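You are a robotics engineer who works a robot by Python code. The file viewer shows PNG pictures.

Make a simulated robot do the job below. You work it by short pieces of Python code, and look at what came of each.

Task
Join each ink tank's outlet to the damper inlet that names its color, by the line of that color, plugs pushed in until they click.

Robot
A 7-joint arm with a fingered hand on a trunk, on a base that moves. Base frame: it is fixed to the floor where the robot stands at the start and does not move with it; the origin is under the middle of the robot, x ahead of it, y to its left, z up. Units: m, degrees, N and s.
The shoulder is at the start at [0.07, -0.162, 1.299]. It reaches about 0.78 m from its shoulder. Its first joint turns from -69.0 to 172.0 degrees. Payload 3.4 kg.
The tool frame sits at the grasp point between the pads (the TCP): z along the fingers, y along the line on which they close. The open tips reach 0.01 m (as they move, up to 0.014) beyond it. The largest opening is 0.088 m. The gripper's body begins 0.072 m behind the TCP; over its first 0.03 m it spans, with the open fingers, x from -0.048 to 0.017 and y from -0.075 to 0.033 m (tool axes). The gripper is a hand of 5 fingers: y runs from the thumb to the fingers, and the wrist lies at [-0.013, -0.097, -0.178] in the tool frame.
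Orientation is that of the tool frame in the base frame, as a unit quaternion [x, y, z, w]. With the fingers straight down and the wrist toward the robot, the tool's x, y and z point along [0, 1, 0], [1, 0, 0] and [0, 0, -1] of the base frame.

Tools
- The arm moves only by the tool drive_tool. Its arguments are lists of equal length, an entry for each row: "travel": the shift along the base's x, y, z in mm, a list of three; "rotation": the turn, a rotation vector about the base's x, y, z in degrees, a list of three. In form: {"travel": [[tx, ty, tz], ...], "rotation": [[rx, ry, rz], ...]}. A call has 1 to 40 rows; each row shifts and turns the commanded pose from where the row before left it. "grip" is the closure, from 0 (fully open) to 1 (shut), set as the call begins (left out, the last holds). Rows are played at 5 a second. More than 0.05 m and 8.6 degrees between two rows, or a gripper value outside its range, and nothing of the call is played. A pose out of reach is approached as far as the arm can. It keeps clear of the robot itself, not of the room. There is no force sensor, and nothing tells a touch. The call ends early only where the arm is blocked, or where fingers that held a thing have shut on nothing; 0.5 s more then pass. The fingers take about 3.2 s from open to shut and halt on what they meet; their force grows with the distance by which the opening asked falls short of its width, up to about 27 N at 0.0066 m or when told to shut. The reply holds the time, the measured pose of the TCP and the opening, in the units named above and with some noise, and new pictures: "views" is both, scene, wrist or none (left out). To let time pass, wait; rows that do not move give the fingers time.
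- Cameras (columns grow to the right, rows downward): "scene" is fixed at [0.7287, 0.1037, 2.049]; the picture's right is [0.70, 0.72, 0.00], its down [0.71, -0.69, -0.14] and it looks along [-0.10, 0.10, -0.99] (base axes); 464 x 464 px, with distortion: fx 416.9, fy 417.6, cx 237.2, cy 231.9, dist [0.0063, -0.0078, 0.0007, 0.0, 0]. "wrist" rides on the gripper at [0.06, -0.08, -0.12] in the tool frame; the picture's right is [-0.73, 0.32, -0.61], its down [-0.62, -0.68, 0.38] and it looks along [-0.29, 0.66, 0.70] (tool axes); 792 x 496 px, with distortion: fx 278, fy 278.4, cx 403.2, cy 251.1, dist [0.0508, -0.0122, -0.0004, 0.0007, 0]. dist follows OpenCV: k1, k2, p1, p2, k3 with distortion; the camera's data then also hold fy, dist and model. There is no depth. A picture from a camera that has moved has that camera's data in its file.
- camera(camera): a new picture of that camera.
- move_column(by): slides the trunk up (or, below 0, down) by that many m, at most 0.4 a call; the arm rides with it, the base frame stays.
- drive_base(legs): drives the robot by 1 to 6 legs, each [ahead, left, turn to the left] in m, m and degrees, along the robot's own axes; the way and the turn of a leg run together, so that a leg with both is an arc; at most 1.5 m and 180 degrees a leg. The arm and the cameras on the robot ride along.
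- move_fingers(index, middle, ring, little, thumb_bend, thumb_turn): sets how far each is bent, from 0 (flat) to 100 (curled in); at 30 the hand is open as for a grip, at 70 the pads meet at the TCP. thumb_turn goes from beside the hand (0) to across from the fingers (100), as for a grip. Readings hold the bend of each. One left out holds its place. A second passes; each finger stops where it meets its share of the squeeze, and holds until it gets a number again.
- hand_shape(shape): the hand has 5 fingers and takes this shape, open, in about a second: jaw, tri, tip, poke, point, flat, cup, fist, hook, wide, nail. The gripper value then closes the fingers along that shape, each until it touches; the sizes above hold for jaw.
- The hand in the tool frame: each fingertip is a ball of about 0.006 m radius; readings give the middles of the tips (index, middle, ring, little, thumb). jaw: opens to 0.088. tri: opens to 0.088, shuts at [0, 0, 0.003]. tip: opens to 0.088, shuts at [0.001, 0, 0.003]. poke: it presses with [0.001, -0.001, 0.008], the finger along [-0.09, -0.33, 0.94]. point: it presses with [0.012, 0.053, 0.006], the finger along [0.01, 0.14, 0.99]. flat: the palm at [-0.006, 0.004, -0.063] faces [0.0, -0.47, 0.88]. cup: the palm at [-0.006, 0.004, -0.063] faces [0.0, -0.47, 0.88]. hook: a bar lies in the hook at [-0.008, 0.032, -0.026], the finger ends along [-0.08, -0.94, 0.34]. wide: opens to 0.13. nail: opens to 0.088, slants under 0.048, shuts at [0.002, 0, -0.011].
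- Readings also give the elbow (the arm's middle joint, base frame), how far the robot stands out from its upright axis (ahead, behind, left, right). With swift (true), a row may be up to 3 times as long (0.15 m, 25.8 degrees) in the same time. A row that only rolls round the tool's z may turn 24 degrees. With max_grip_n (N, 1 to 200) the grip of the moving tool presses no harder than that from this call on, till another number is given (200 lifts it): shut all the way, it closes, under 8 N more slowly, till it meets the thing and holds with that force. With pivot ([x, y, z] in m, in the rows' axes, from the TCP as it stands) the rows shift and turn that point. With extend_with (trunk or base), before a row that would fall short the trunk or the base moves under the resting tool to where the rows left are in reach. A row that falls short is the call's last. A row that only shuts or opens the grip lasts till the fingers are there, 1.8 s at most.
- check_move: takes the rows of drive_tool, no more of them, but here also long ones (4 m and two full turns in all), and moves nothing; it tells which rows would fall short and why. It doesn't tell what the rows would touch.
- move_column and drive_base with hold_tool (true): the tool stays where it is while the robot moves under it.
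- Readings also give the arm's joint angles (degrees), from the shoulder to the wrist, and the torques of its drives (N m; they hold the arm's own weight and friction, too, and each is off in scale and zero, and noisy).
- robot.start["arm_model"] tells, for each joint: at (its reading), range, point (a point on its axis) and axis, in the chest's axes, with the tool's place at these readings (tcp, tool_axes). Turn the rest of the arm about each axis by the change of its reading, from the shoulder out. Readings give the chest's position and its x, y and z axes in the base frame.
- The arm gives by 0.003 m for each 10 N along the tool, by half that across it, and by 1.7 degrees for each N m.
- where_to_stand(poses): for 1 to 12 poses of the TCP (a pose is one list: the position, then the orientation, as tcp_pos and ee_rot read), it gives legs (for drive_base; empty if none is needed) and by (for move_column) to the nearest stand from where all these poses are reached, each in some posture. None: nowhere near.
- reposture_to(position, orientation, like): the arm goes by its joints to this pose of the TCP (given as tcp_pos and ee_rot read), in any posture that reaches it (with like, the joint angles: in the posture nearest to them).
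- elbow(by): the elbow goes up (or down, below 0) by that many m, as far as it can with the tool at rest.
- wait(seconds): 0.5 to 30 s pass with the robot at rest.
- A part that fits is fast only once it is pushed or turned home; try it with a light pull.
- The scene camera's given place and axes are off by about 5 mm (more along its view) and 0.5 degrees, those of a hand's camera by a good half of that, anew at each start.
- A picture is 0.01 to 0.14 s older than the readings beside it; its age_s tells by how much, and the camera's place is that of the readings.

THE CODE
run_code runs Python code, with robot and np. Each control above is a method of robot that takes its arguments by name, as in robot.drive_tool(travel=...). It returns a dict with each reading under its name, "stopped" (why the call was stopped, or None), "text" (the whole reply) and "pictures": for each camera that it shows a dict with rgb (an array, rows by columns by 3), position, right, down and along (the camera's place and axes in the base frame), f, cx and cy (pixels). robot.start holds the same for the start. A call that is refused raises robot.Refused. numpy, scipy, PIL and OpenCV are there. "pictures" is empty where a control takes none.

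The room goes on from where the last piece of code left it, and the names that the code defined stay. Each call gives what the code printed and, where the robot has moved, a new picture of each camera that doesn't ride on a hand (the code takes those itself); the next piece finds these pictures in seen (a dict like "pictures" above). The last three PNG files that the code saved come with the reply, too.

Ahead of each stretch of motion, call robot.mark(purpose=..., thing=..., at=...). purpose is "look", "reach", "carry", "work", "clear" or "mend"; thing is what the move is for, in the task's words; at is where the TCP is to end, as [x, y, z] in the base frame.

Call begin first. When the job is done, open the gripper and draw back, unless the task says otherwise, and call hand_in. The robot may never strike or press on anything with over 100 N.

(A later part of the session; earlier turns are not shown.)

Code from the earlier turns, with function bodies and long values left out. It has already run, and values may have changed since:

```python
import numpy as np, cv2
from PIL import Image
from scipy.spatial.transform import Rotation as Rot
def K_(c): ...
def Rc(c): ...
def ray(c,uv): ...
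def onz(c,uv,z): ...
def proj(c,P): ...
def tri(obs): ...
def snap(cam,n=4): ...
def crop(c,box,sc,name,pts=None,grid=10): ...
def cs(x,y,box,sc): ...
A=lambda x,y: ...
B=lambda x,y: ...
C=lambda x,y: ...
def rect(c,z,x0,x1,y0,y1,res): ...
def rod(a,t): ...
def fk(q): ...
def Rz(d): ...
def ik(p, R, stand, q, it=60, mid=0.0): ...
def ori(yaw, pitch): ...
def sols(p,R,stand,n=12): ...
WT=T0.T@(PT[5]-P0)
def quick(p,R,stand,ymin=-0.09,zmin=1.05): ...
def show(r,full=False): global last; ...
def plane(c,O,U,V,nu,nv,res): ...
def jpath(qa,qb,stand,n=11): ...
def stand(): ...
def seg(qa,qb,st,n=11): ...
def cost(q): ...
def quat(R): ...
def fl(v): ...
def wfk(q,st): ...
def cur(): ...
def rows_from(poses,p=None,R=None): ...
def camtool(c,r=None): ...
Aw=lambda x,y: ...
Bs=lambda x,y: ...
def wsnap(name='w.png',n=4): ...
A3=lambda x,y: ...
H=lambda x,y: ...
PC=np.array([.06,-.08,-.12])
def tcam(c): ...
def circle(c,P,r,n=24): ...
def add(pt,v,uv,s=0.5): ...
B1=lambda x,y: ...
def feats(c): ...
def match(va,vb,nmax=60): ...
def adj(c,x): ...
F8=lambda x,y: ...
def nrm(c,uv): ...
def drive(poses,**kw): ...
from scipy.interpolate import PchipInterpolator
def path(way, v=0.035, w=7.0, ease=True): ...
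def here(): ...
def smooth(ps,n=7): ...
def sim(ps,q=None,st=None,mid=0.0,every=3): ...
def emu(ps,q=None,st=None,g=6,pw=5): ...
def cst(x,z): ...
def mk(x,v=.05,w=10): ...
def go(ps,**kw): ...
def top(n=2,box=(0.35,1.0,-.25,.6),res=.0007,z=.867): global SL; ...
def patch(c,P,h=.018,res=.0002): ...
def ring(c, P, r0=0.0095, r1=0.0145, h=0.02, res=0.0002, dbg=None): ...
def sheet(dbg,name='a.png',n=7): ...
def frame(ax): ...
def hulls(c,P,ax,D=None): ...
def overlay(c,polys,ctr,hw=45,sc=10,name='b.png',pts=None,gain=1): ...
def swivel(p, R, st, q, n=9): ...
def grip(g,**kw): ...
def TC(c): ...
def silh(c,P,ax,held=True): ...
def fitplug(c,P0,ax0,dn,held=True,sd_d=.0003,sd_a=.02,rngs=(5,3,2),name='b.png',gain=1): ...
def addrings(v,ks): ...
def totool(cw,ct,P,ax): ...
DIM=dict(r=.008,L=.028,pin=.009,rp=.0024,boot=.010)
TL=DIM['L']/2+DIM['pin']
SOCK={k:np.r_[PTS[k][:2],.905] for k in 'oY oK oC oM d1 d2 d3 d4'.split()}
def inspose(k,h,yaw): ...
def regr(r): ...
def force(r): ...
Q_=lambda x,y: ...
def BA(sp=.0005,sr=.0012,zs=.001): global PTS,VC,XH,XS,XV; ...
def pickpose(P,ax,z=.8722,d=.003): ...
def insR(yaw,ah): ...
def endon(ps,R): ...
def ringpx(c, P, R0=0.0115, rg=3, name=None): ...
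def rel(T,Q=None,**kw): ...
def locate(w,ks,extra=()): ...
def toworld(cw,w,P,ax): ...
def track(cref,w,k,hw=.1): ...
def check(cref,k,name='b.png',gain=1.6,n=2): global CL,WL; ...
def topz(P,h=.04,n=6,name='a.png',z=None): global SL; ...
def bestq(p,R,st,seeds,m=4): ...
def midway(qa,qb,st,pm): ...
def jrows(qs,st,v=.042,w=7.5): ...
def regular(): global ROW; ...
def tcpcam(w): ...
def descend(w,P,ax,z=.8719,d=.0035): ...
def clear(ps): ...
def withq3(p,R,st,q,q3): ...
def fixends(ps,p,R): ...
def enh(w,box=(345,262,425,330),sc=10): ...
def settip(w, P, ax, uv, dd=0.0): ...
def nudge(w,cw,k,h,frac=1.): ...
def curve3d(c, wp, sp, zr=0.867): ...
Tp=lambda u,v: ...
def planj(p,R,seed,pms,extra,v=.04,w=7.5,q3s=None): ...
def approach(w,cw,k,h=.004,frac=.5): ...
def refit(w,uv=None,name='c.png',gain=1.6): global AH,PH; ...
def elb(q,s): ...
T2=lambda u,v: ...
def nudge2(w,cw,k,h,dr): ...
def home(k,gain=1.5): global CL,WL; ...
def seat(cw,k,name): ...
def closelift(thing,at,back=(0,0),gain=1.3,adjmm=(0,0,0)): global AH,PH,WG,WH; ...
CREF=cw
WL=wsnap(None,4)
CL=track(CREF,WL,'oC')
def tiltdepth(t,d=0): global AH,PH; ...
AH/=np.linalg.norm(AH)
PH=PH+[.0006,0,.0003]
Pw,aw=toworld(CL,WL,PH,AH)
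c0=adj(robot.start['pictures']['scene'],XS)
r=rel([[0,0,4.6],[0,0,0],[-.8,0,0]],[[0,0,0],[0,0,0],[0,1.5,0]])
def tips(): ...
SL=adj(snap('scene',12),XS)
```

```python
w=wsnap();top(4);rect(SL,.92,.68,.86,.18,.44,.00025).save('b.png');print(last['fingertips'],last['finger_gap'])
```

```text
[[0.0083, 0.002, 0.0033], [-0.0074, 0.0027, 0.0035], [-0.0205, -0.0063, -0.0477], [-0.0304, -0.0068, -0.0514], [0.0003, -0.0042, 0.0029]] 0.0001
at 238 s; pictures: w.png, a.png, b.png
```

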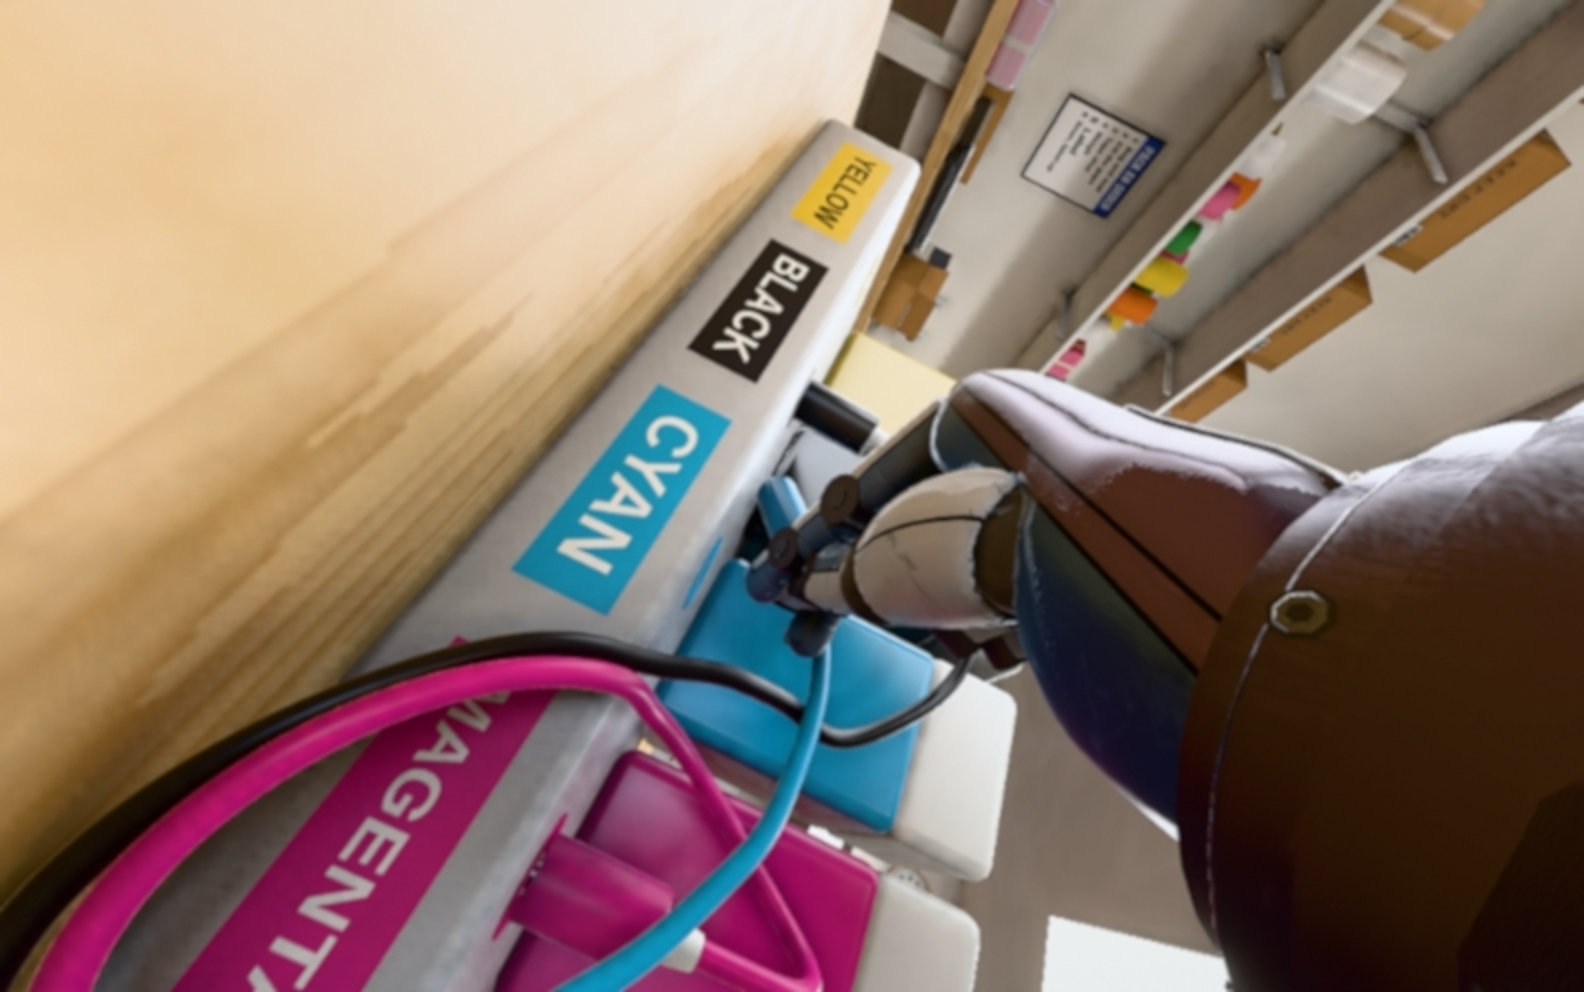

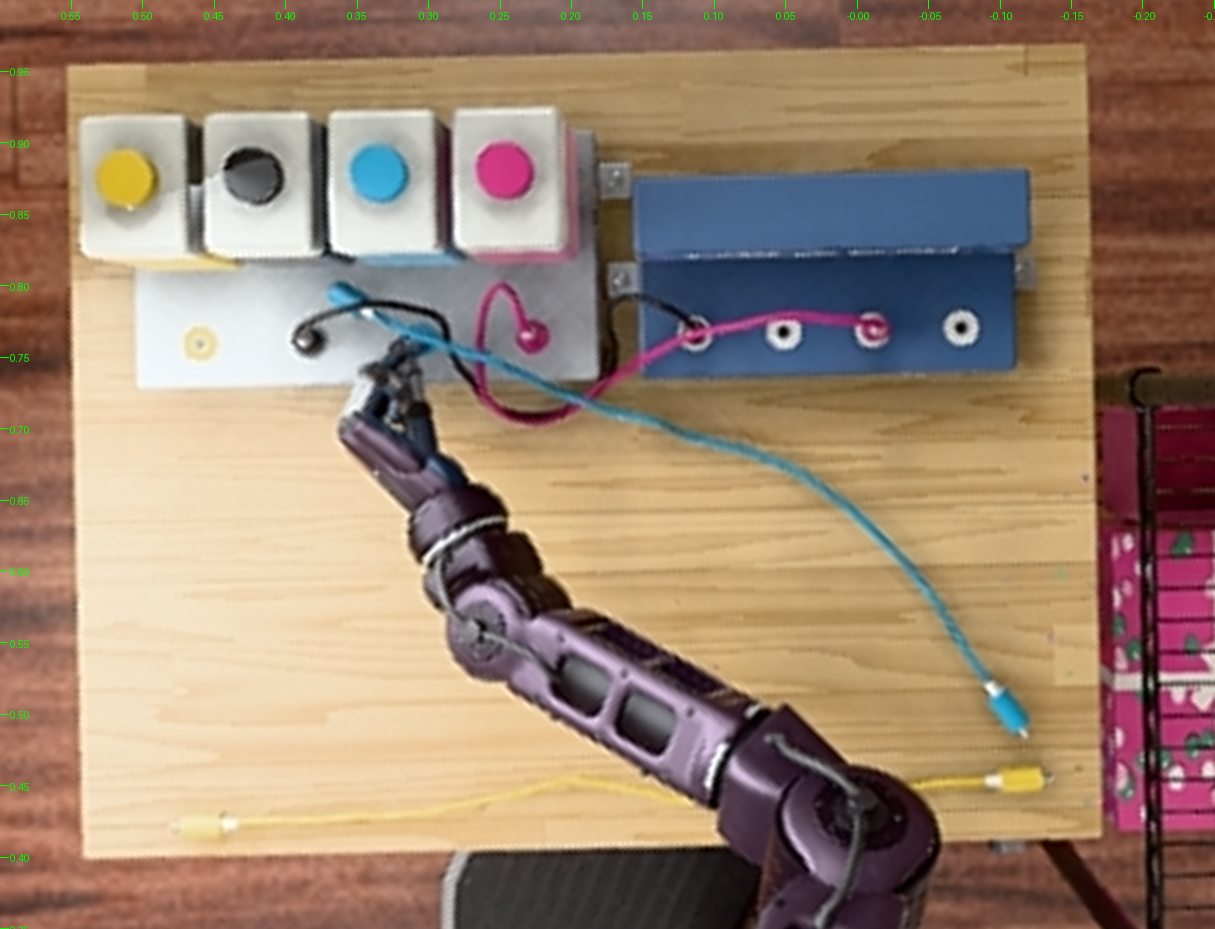

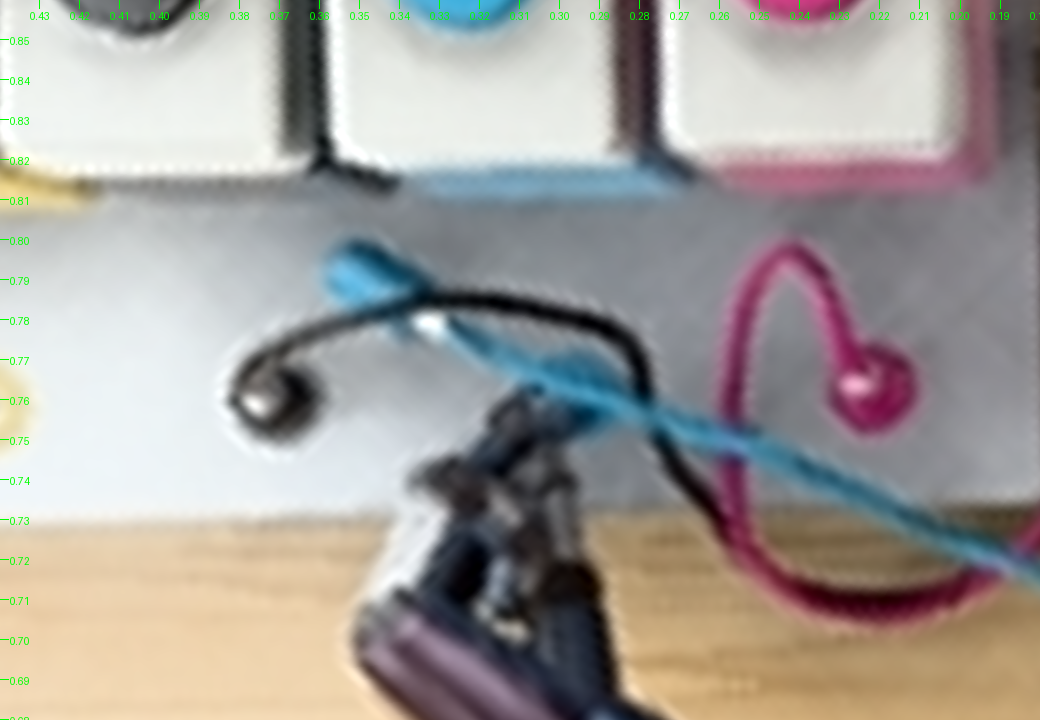

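```python
from scipy.spatial.transform import Slerp
def ori3(yaw,pitch,roll):
    # roll>0: fingers point more toward heading yaw (wrist lower, toward the robot)
    return Rz(yaw)@rod([0,1,0],-np.radians(roll))@ori(0,pitch)
def path2(way,v=.035,w=7.):
    P=np.array([x for x,_ in way],float);Rs=Rot.from_matrix([Q for _,Q in way])
    dist=lambda P,Rs:np.maximum(np.maximum(np.linalg.norm(np.diff(P,axis=0),axis=1)/v,np.degrees((Rs[1:]*Rs[:-1].inv()).magnitude())/w),1e-6)
    s=np.r_[0,np.cumsum(dist(P,Rs))];fp=PchipInterpolator(s,P);fr=Slerp(s,Rs);t=np.linspace(0,s[-1],200);S=np.r_[0,np.cumsum(dist(fp(t),fr(t)))];n=1
    while True:
        sp=np.minimum(1,np.minimum(np.arange(1,n+1),np.arange(n,0,-1))/3.)
        if sp.sum()>=S[-1]: break
        n+=1
    u=np.interp(np.cumsum(sp)/sp.sum()*S[-1],S,t);return list(zip(fp(u),fr(u).as_matrix()))
cw=adj(w,XH)
curve3d(cw,[H(*x) for x in [(780,505),(810,580),(820,650),(816,715),(795,780),(765,840),(715,892),(660,940),(585,992)]],[Tp(*x) for x in [(345,296),(385,322),(410,335),(440,346),(480,358),(520,374)]])
st=stand()
for yaw in (0,-15):
  for roll in (10,25,40):
    R=ori3(yaw,0,roll);print(yaw,roll,R[:,2].round(2),withq3(np.array([.728,.21,.95]),R,st,[2,20,0,97,-5,-60,40],0).round(0),withq3(np.array([.61,.29,.875]),ori3(yaw+20,0,roll),st,[2,20,0,97,-5,-60,40],0).round(0))
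```

```text
[0.79  0.348 0.916] 0.3
[0.772 0.317 0.935] 0.2
[0.763 0.3   0.943] 0.5
[0.756 0.279 0.948] 0.4
[0.748 0.253 0.948] 0.3
[0.738 0.228 0.936] 0.3
0 10 [ 0.17  0.   -0.98] [-29.  55.   0. 103.  -1. -66.  98.] [-23.  24.   0. 101. -22. -53.  71.]
0 25 [ 0.42  0.   -0.91] [-28.  44.   0. 101. -26. -67. 100.] [-24.  17.   0.  95. -53. -44.  89.]
0 40 [ 0.64  0.   -0.77] [-25.  33.   0.  94. -53. -65. 108.] [-23.  12.   0.  84. -89. -44. 118.]
-15 10 [ 0.17 -0.04 -0.98] [-20.  49.   0. 100.  -2. -80.  99.] [-18.  19.   0.  99. -28. -65.  78.]
-15 25 [ 0.41 -0.11 -0.91] [-18.  37.   0.  98. -27. -81.  98.] [-19.  11.   0.  93. -55. -58.  91.]
-15 40 [ 0.62 -0.17 -0.77] [-16.  28.   0.  91. -52. -78. 103.] [-17.   6.   0.  82. -84. -57. 112.]
at 238 s; pictures: none, as the robot has not moved
```

```python
def pinchR(ax,roll):
    ax=np.array(ax,float)/np.linalg.norm(ax);yh=np.cross(ax,[0,0,1.]);yh/=np.linalg.norm(yh);zd=np.cross(ax,yh)
    c,s=np.cos(np.radians(roll)),np.sin(np.radians(roll));return np.array([ax,c*yh-s*zd,c*zd+s*yh]).T
def hd(h,e): return np.array([np.cos(np.radians(h))*np.cos(np.radians(e)),np.sin(np.radians(h))*np.cos(np.radians(e)),np.sin(np.radians(e))])
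X=np.array([.7705,.314,.936]);p0,R0=cur()
for h_,e_,ro in [(70,-14,38),(75,-10,38),(70,-14,48)]:
    R=pinchR(hd(h_,e_),ro);pp=X-.003*R[:,2];ph=pp-.035*R[:,2]+[-.008,0,-.008]
    print(R.round(2).tolist(),withq3(pp,R,st,[2,20,0,97,-45,-60,80],0).round(0),'wrist',(pp+R@WT).round(3),'cam',(pp+R@PC).round(3))
    sl=Slerp([0,1],Rot.from_matrix([R0,R]))
    ps=path2([(p0,R0),(p0+[-.028,.004,.008],sl(.12).as_matrix()),([.715,.322,.952],sl(.7).as_matrix()),(ph,R)],v=.025,w=7)
    print(len(ps),min((x+Q@PC)[2] for x,Q in ps),robot.check_move(**rows_from(ps+[(pp,R)]))['text'].split('\n')[0])
```

```text
[[0.33, 0.79, 0.51], [0.91, -0.13, -0.39], [-0.24, 0.6, -0.76]] [ 15.  18.   0.  58. -60. -76.  88.] wrist [0.597 0.385 1.019] cam [0.664 0.427 0.968]
16 0.9179839532530012 every row is in reach
[[0.25, 0.79, 0.56], [0.95, -0.1, -0.29], [-0.17, 0.61, -0.78]] [ 10.  20.   0.  65. -59. -72.  89.] wrist [0.59  0.364 1.02 ] cam [0.654 0.415 0.973]
16 0.9181402948911633 every row is in reach
[[0.33, 0.69, 0.64], [0.91, -0.06, -0.41], [-0.24, 0.72, -0.65]] [ 16.  16.   0.  50. -74. -75.  98.] wrist [0.583 0.382 0.987] cam [0.656 0.423 0.944]
15 0.9151388023493571 every row is in reach
at 241 s; pictures: scene
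```

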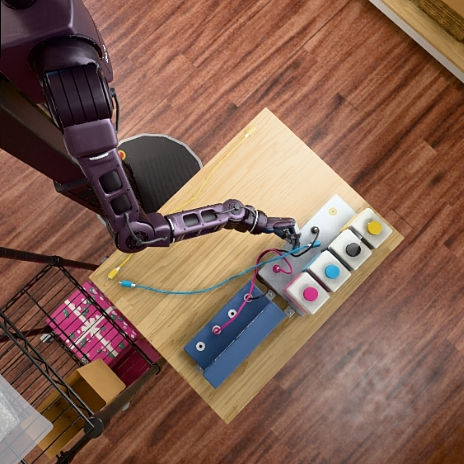

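```python
R=pinchR(hd(72,-12),40);pp=X-.003*R[:,2];ph=pp-.035*R[:,2]+[-.008,0,-.006];sl=Slerp([0,1],Rot.from_matrix([R0,R]))
ps=path2([(p0,R0),(p0+[-.028,.004,.008],sl(.12).as_matrix()),([.715,.322,.952],sl(.7).as_matrix()),(ph,R)],v=.025,w=7)
robot.mark(purpose='mend',thing='cyan line, just behind its slipped plug',at=fl(pp))
r=go(ps,grip=.72);w=wsnap();top(4);rect(SL,.92,.68,.86,.18,.44,.00025).save('a.png')
```

```text
{'stopped': None, 'time_s': 245.2, 'tcp_pos': [0.7422, 0.3269, 0.9579], 'finger_gap': 0.0246, 'joint angles': [11.4, 8.8, 11.9, 69.8, -73.0, -71.0, 81.2], 'elbow': [0.3991, 0.1936, 1.0927], 'chest position': [0.1416, 0.1358, 1.3874]}
at 245 s; pictures: scene, w.png, a.png
```

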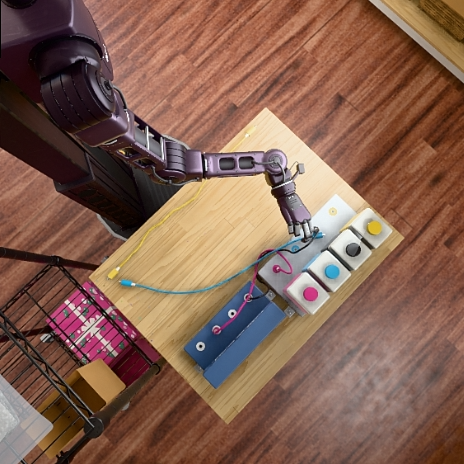

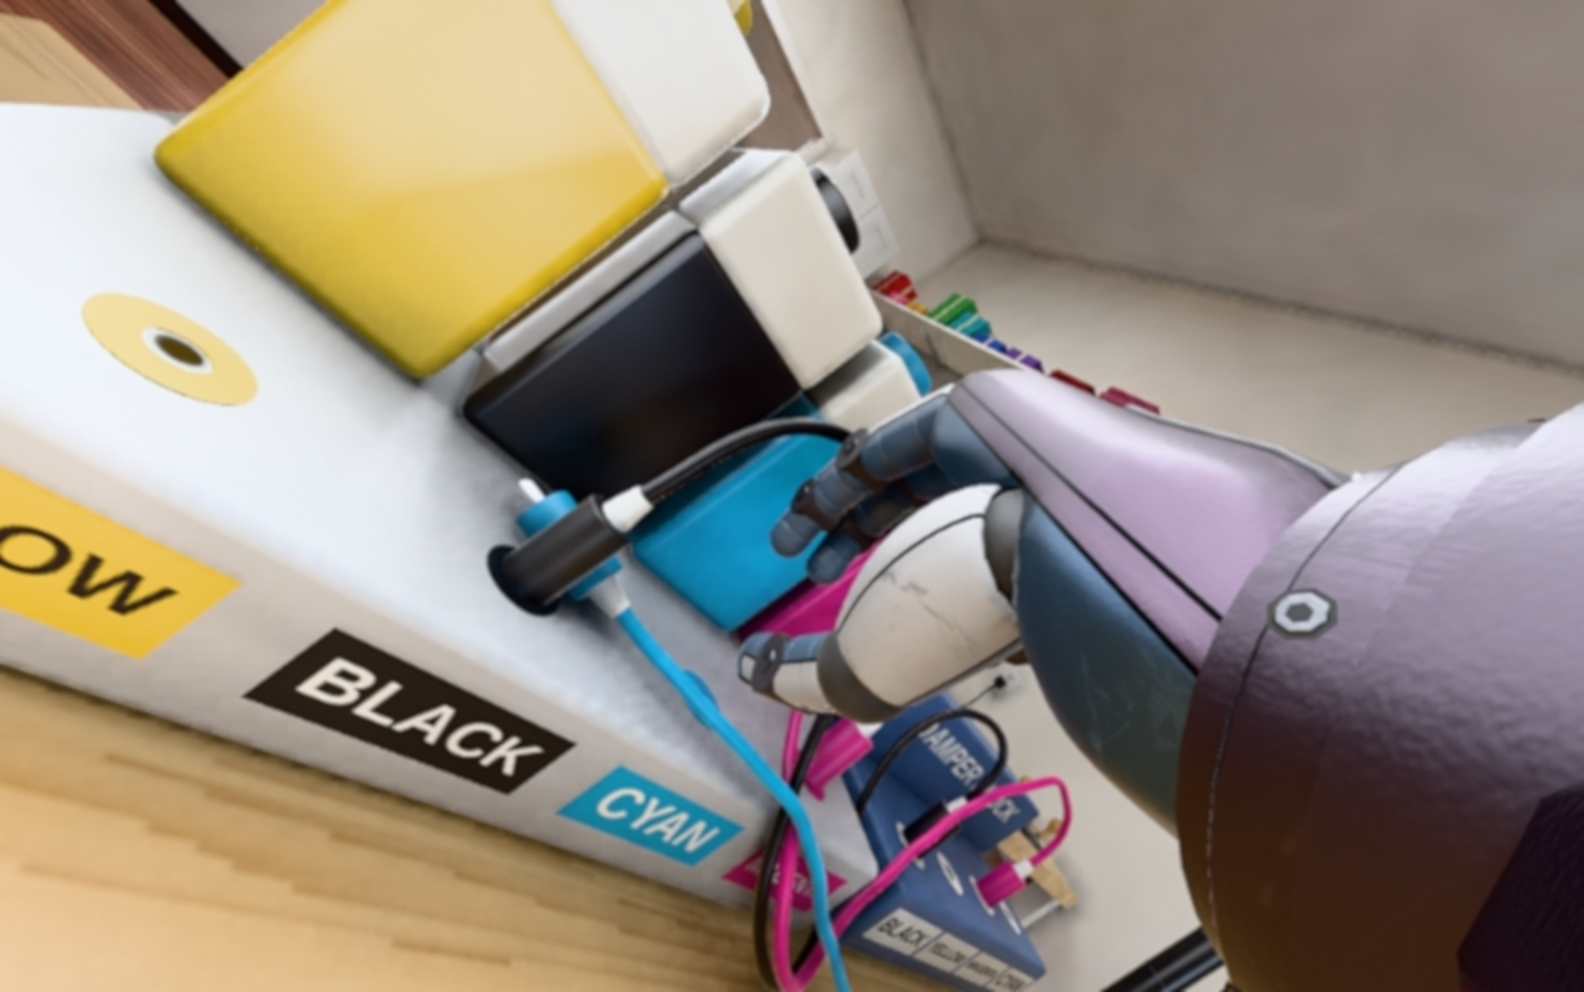

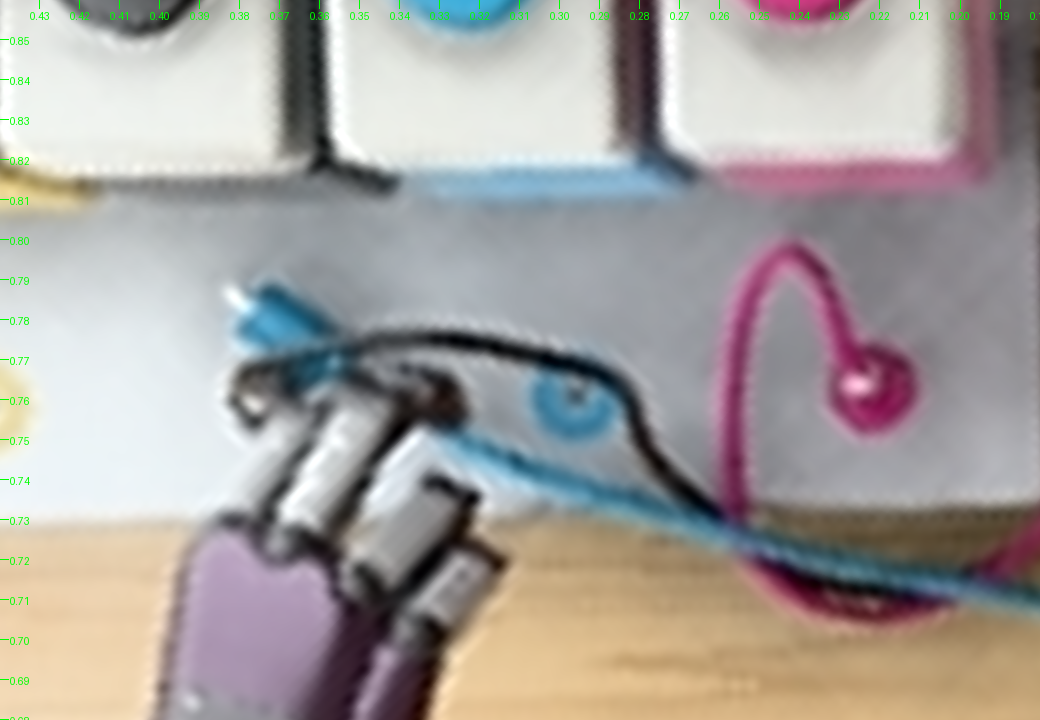

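```python
cw=locate(w,['oY']);T3=lambda u,v:(.86-v*.00025,.44-u*.00025)
curve3d(cw,[H(*x) for x in [(622,613),(655,652),(690,688),(725,735),(760,775),(790,805),(810,845),(820,900),(842,985)]],[T3(*x) for x in [(470,444),(520,465),(560,482),(620,501),(680,520)]],zr=.92)
Image.fromarray(w['rgb'][135:215,30:140]).resize((1100,800),Image.BICUBIC).save('c.png')
```

```text
pose corr [-0.9   0.23 -0.91 -0.    1.21  0.31] res [-0.1  0. ]
[0.749 0.323 0.915] 0.1
[0.744 0.311 0.915] 0.7
[0.74  0.301 0.914] 0.5
[0.735 0.286 0.913] 0.1
[0.73  0.271 0.913] 0.6
at 245 s; pictures: c.png
```

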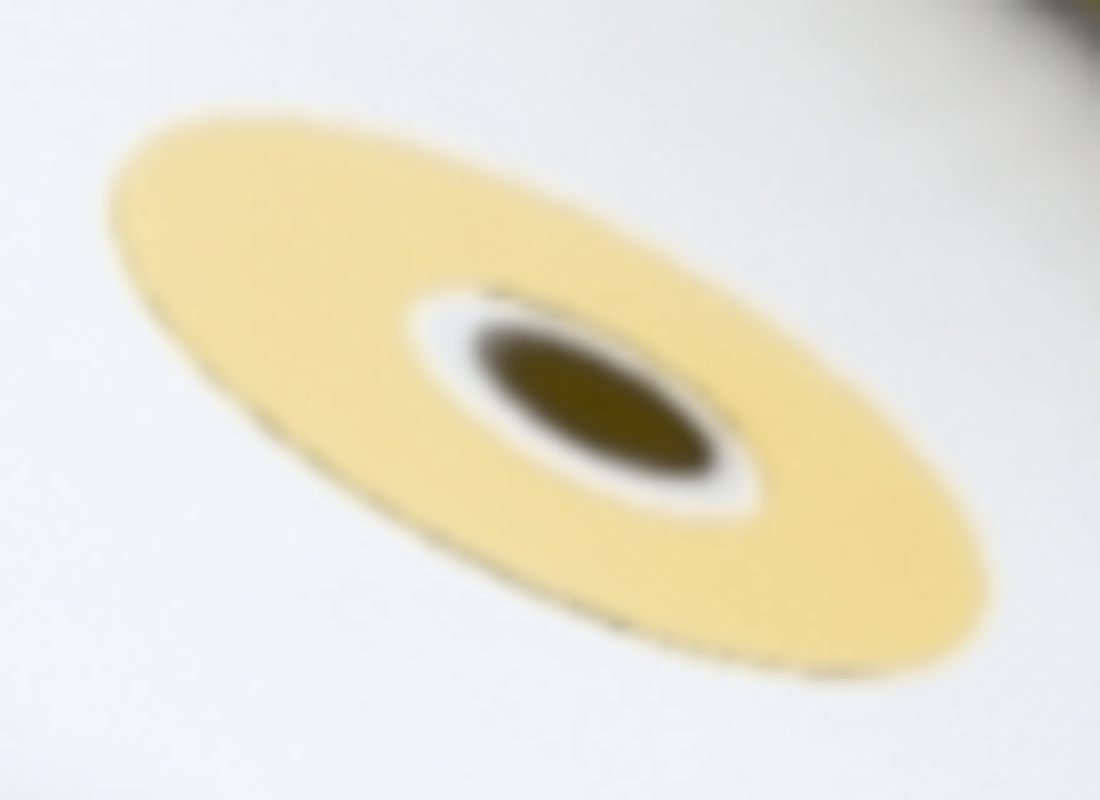

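```python
X=np.array([.7427,.3075,.9147]);p0,R0=cur();R=pinchR(hd(74,0),17);pp=X-.001*R[:,2]+.001*R[:,1]
ps=path2([(p0,R0),(pp-.02*R[:,2]+[-.002,0,0],R),(pp,R)],v=.016,w=7)
robot.mark(purpose='mend',thing='cyan line, near its slipped plug',at=fl(pp))
r=go(ps);w=wsnap();print(force(r)[1]);top(4);rect(SL,.92,.68,.86,.18,.44,.00025).save('a.png')
cw=adj(w,XH);overlay(cw,[],proj(cw,X),60,7,'b.png',pts=proj(TC(w),np.array([[-.008,-.001,.002],[.008,-.001,.002]])),gain=1.4)
```

```text
{'stopped': None, 'time_s': 247.2, 'tcp_pos': [0.7424, 0.31, 0.9165], 'finger_gap': 0.0246, 'joint angles': [7.5, 10.4, 22.1, 78.2, -43.3, -64.2, 70.5], 'elbow': [0.4025, 0.1653, 1.0924], 'chest position': [0.1415, 0.1356, 1.3871]}
[-0.743   0.3225  0.9232]
at 247 s; pictures: scene, w.png, a.png, b.png
```

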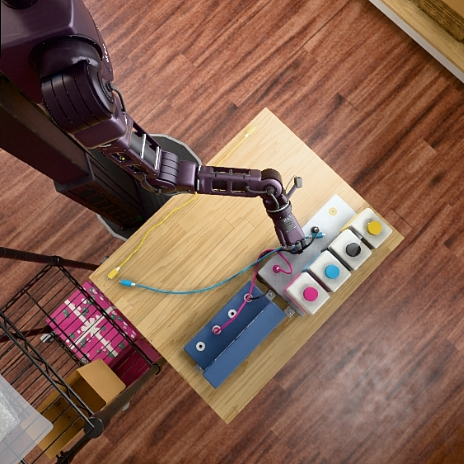

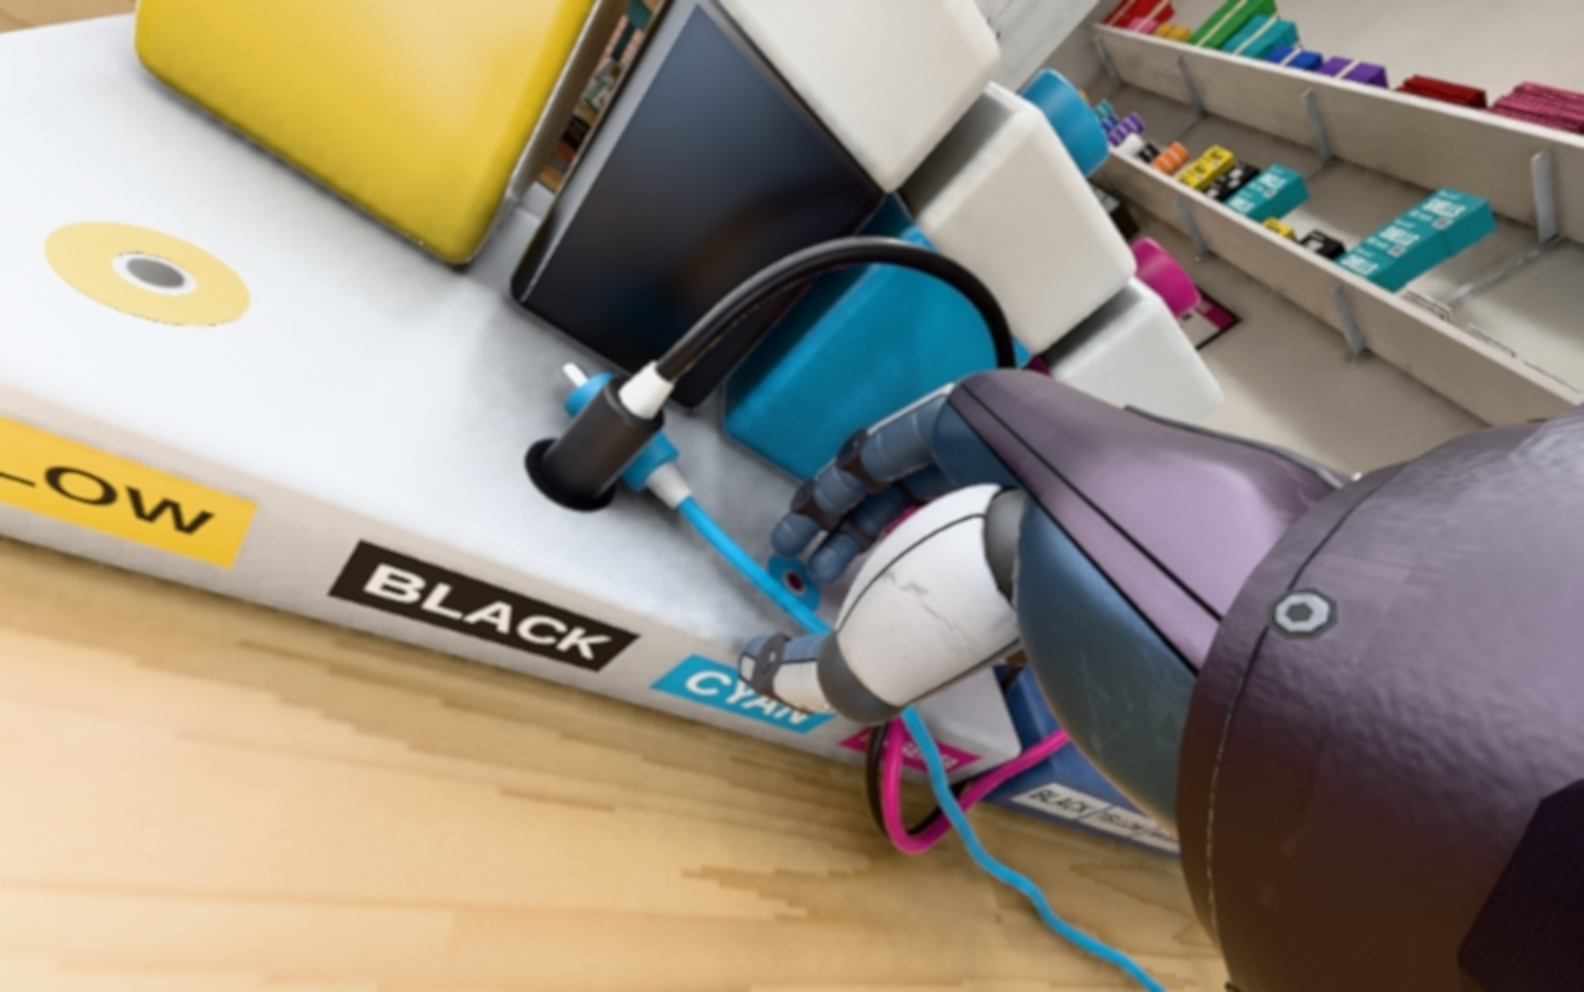

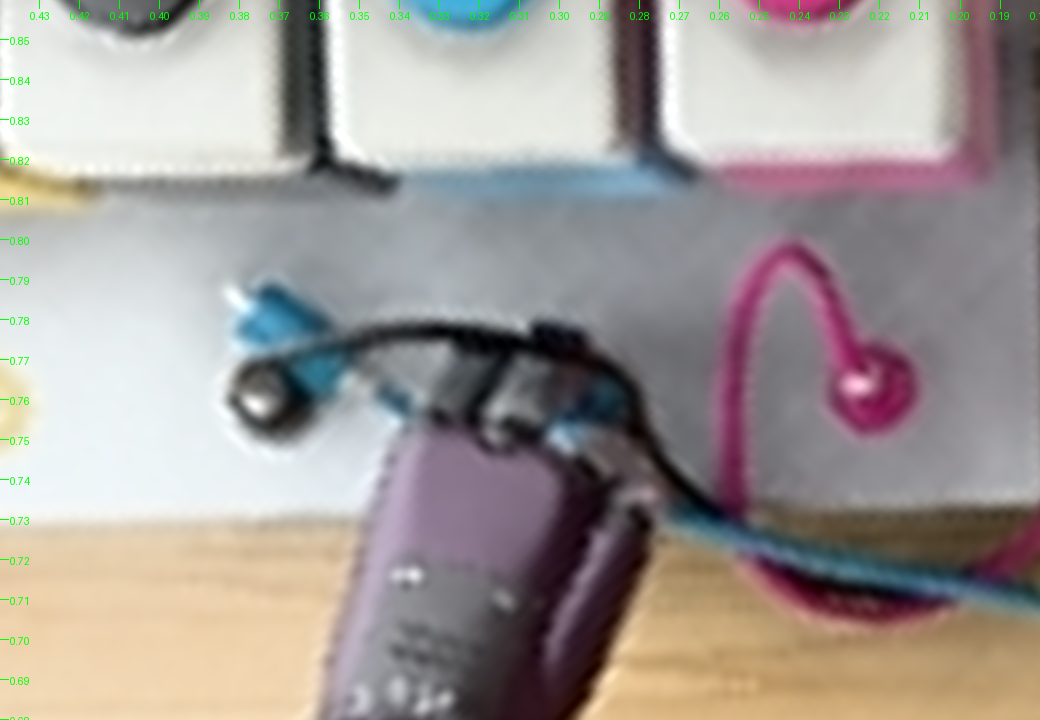

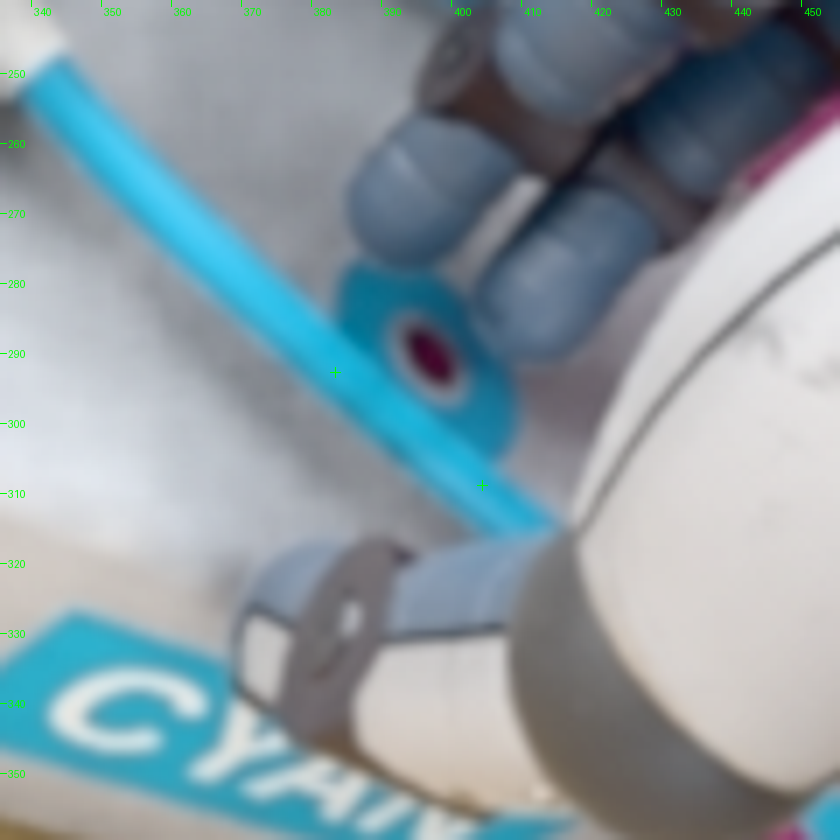

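```python
r=rel([[0,0,-.6]],grip=1.0,max_grip_n=10);r=grip(1.0)
r=rel([[0,-1,5],[-2,-6,10],[-4,-8,8]]);w=wsnap();top(2);rect(SL,.92,.68,.86,.18,.44,.00025).save('a.png')
```

```text
{'stopped': None, 'time_s': 249.1, 'tcp_pos': [0.7425, 0.3079, 0.9167], 'finger_gap': 0.0037, 'joint angles': [7.4, 10.5, 22.2, 78.3, -43.1, -64.2, 70.3], 'elbow': [0.4031, 0.165, 1.0914], 'chest position': [0.1406, 0.1364, 1.3877]}
F [-1.7  1.   2.4]
{'stopped': None, 'time_s': 250.2, 'tcp_pos': [0.7423, 0.3077, 0.917], 'finger_gap': 0.0, 'joint angles': [7.4, 10.5, 22.2, 78.3, -43.1, -64.3, 70.3], 'elbow': [0.4031, 0.165, 1.0914], 'chest position': [0.1403, 0.136, 1.3877]}
[[0.0077, -0.0007, 0.0017], [-0.0066, -0.0001, 0.0029], [-0.0209, -0.0035, -0.0552], [-0.031, -0.0044, -0.0587], [0.0001, -0.0137, 0.0021]] [6.25, 4.2, 1.07, 4.11, -0.2, 0.3, -0.07]
{'stopped': None, 'time_s': 251.2, 'tcp_pos': [0.7364, 0.2942, 0.9387], 'finger_gap': 0.0, 'joint angles': [4.2, 10.0, 23.7, 87.1, -40.2, -67.9, 65.3], 'elbow': [0.3969, 0.1516, 1.0871], 'chest position': [0.1413, 0.1348, 1.3871]}
F [-0.1  0.7  0.3]
at 252 s; pictures: scene, w.png, a.png
```

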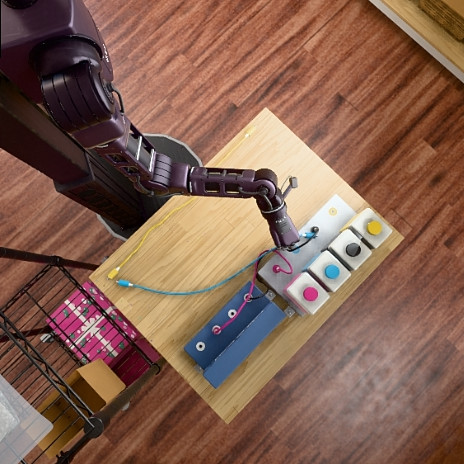

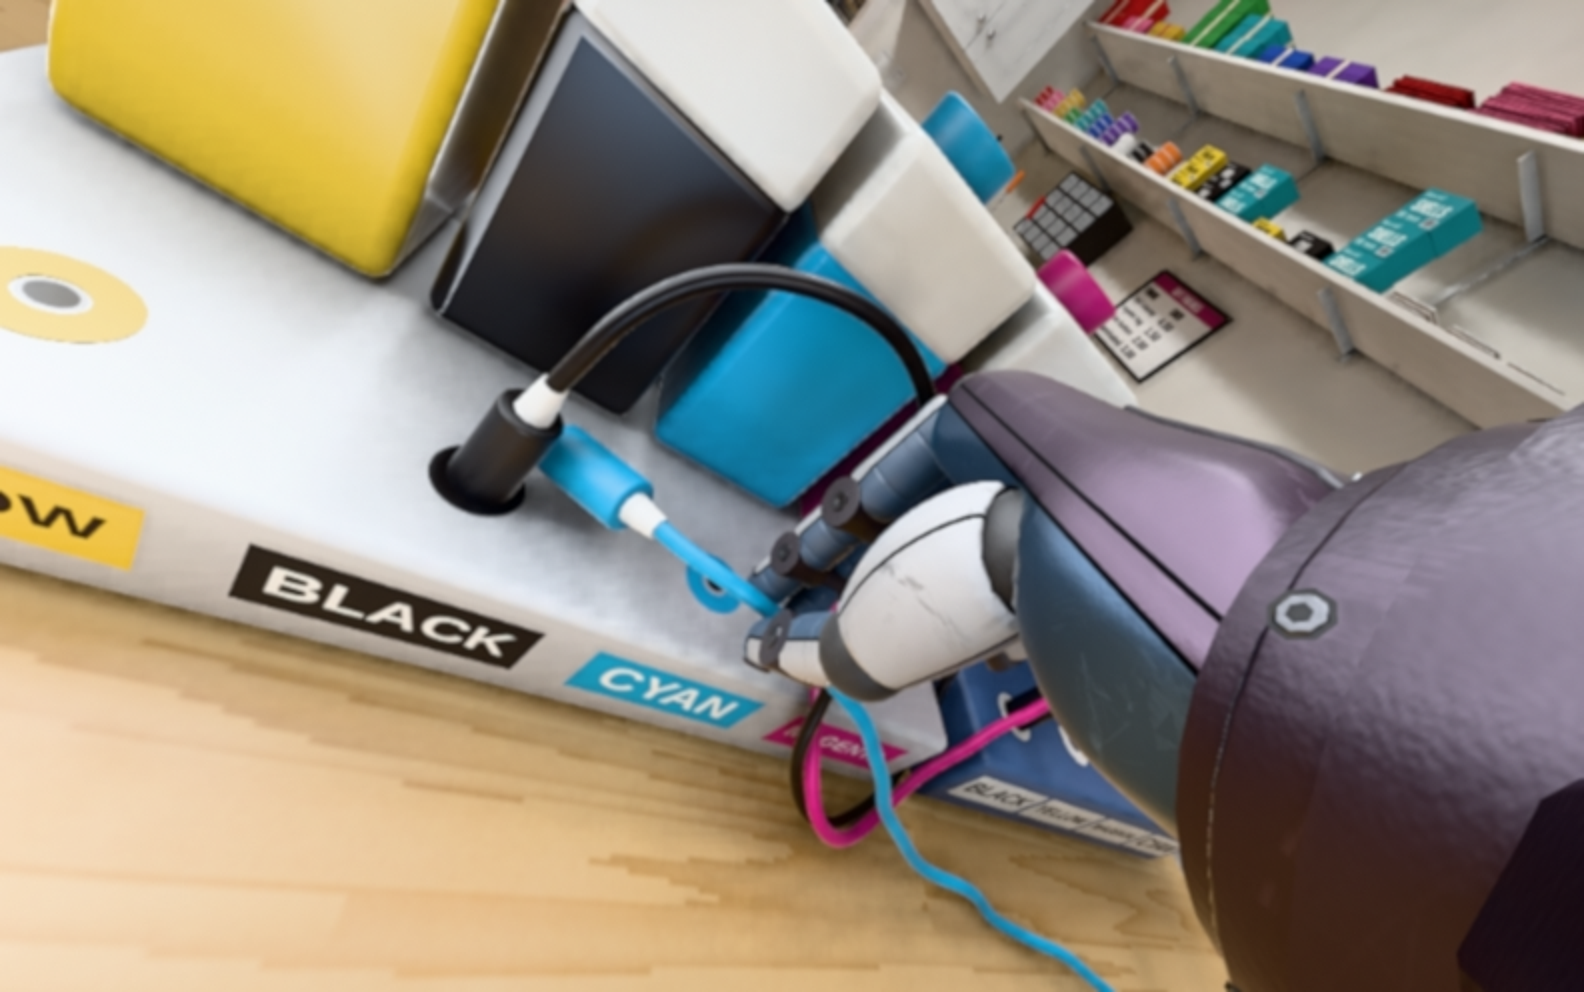

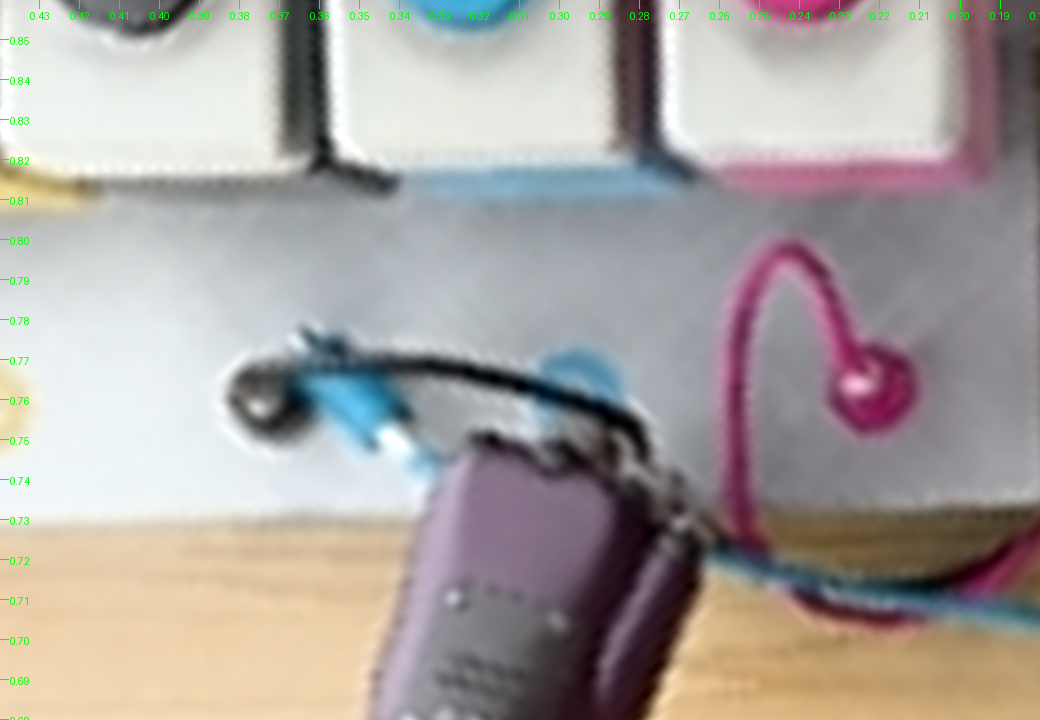

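```python
robot.mark(purpose='mend',thing='slipped cyan plug, back onto the table by its line',at=[.615,.36,.874])
p0,R0=cur()
ps=path2([(p0,R0),([.70,.284,.946],pinchR(hd(76,0),14)),([.645,.33,.925],pinchR(hd(98,0),5)),([.615,.36,.874],pinchR(hd(112,0),0))],v=.02,w=6)
r=go(ps);w=wsnap();top(2)
```

```text
{'stopped': None, 'time_s': 254.6, 'tcp_pos': [0.616, 0.3607, 0.8742], 'finger_gap': 0.0, 'joint angles': [-6.5, 14.3, 8.3, 92.9, -9.6, -59.7, 43.6], 'elbow': [0.3862, 0.0967, 1.0852], 'chest position': [0.1419, 0.1362, 1.3877]}
at 255 s; pictures: scene, w.png, a.png
```

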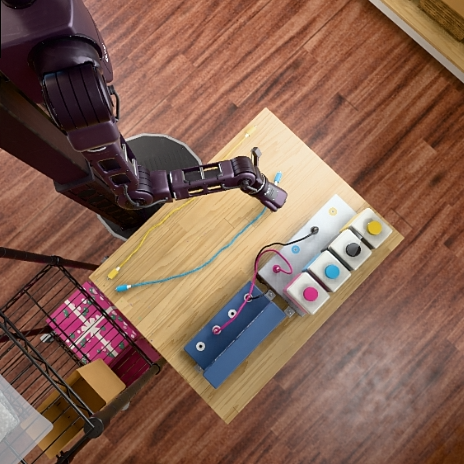

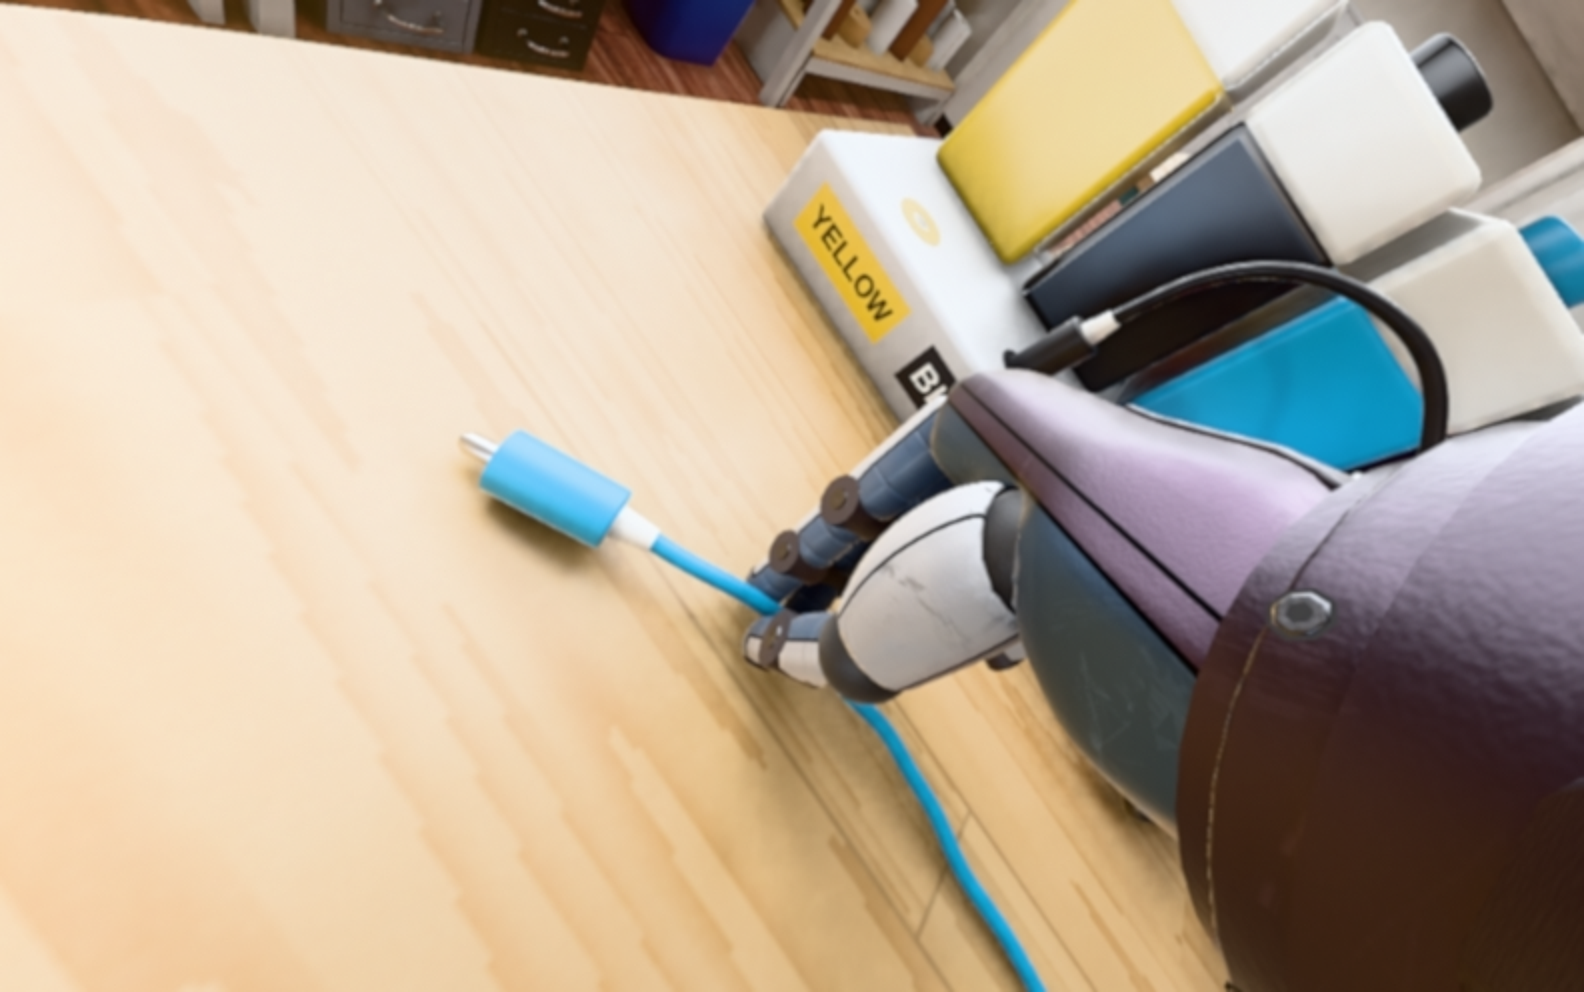

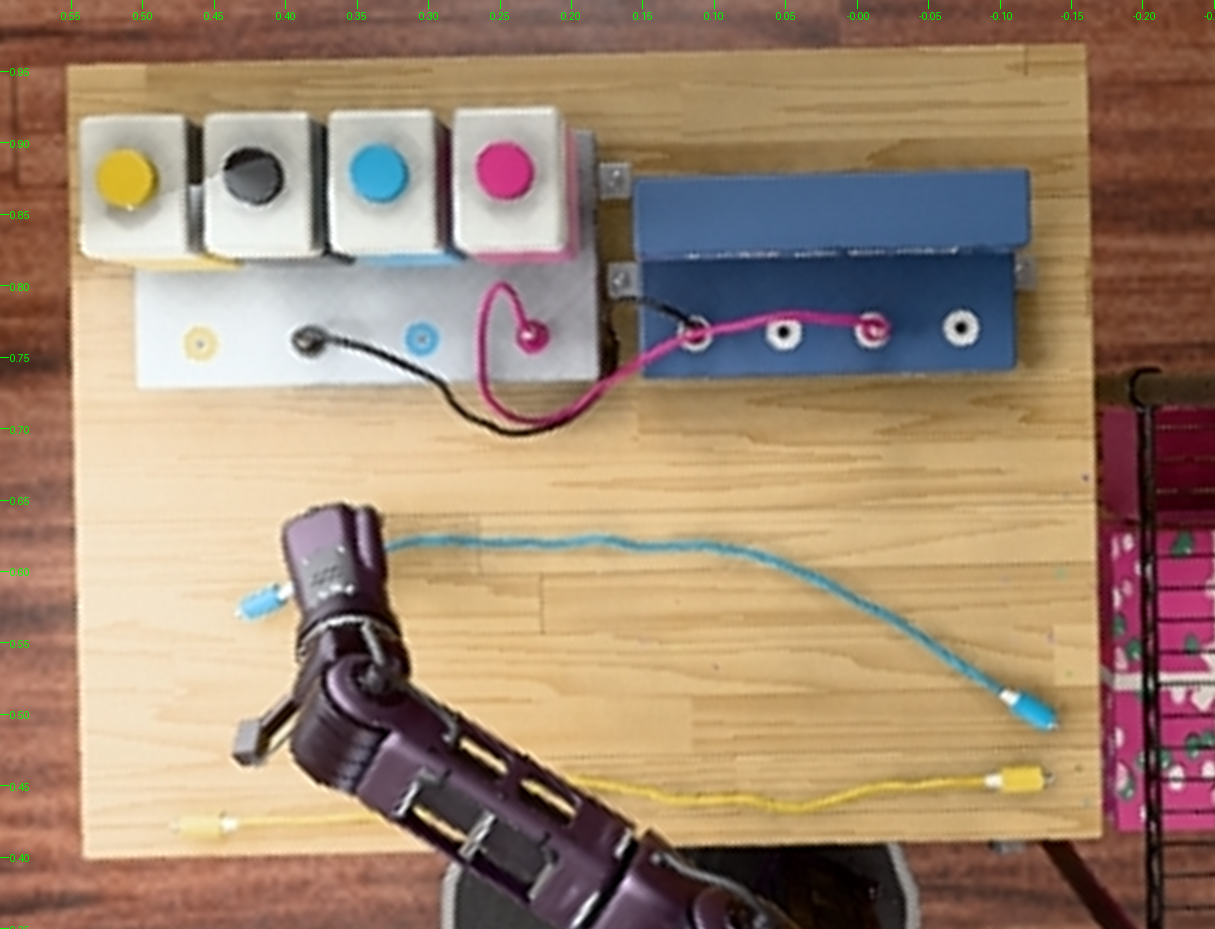

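```python
r=grip(.62,max_grip_n=15);w=wsnap();top(2)
```

```text
{'stopped': None, 'time_s': 256.1, 'tcp_pos': [0.6161, 0.3606, 0.8742], 'finger_gap': 0.035, 'joint angles': [-6.6, 14.3, 8.4, 92.9, -9.5, -59.7, 43.5], 'elbow': [0.3862, 0.0967, 1.0852], 'chest position': [0.1419, 0.1361, 1.3877]}
[[0.008, 0.0228, 0.0035], [-0.0077, 0.0233, 0.0025], [-0.0208, -0.0064, -0.047], [-0.0312, -0.0062, -0.0521], [0.0002, -0.0245, 0.0025]] [4.76, 4.21, 2.06, 5.04, -0.3, 0.42, -0.06]
at 256 s; pictures: scene, w.png, a.png
```

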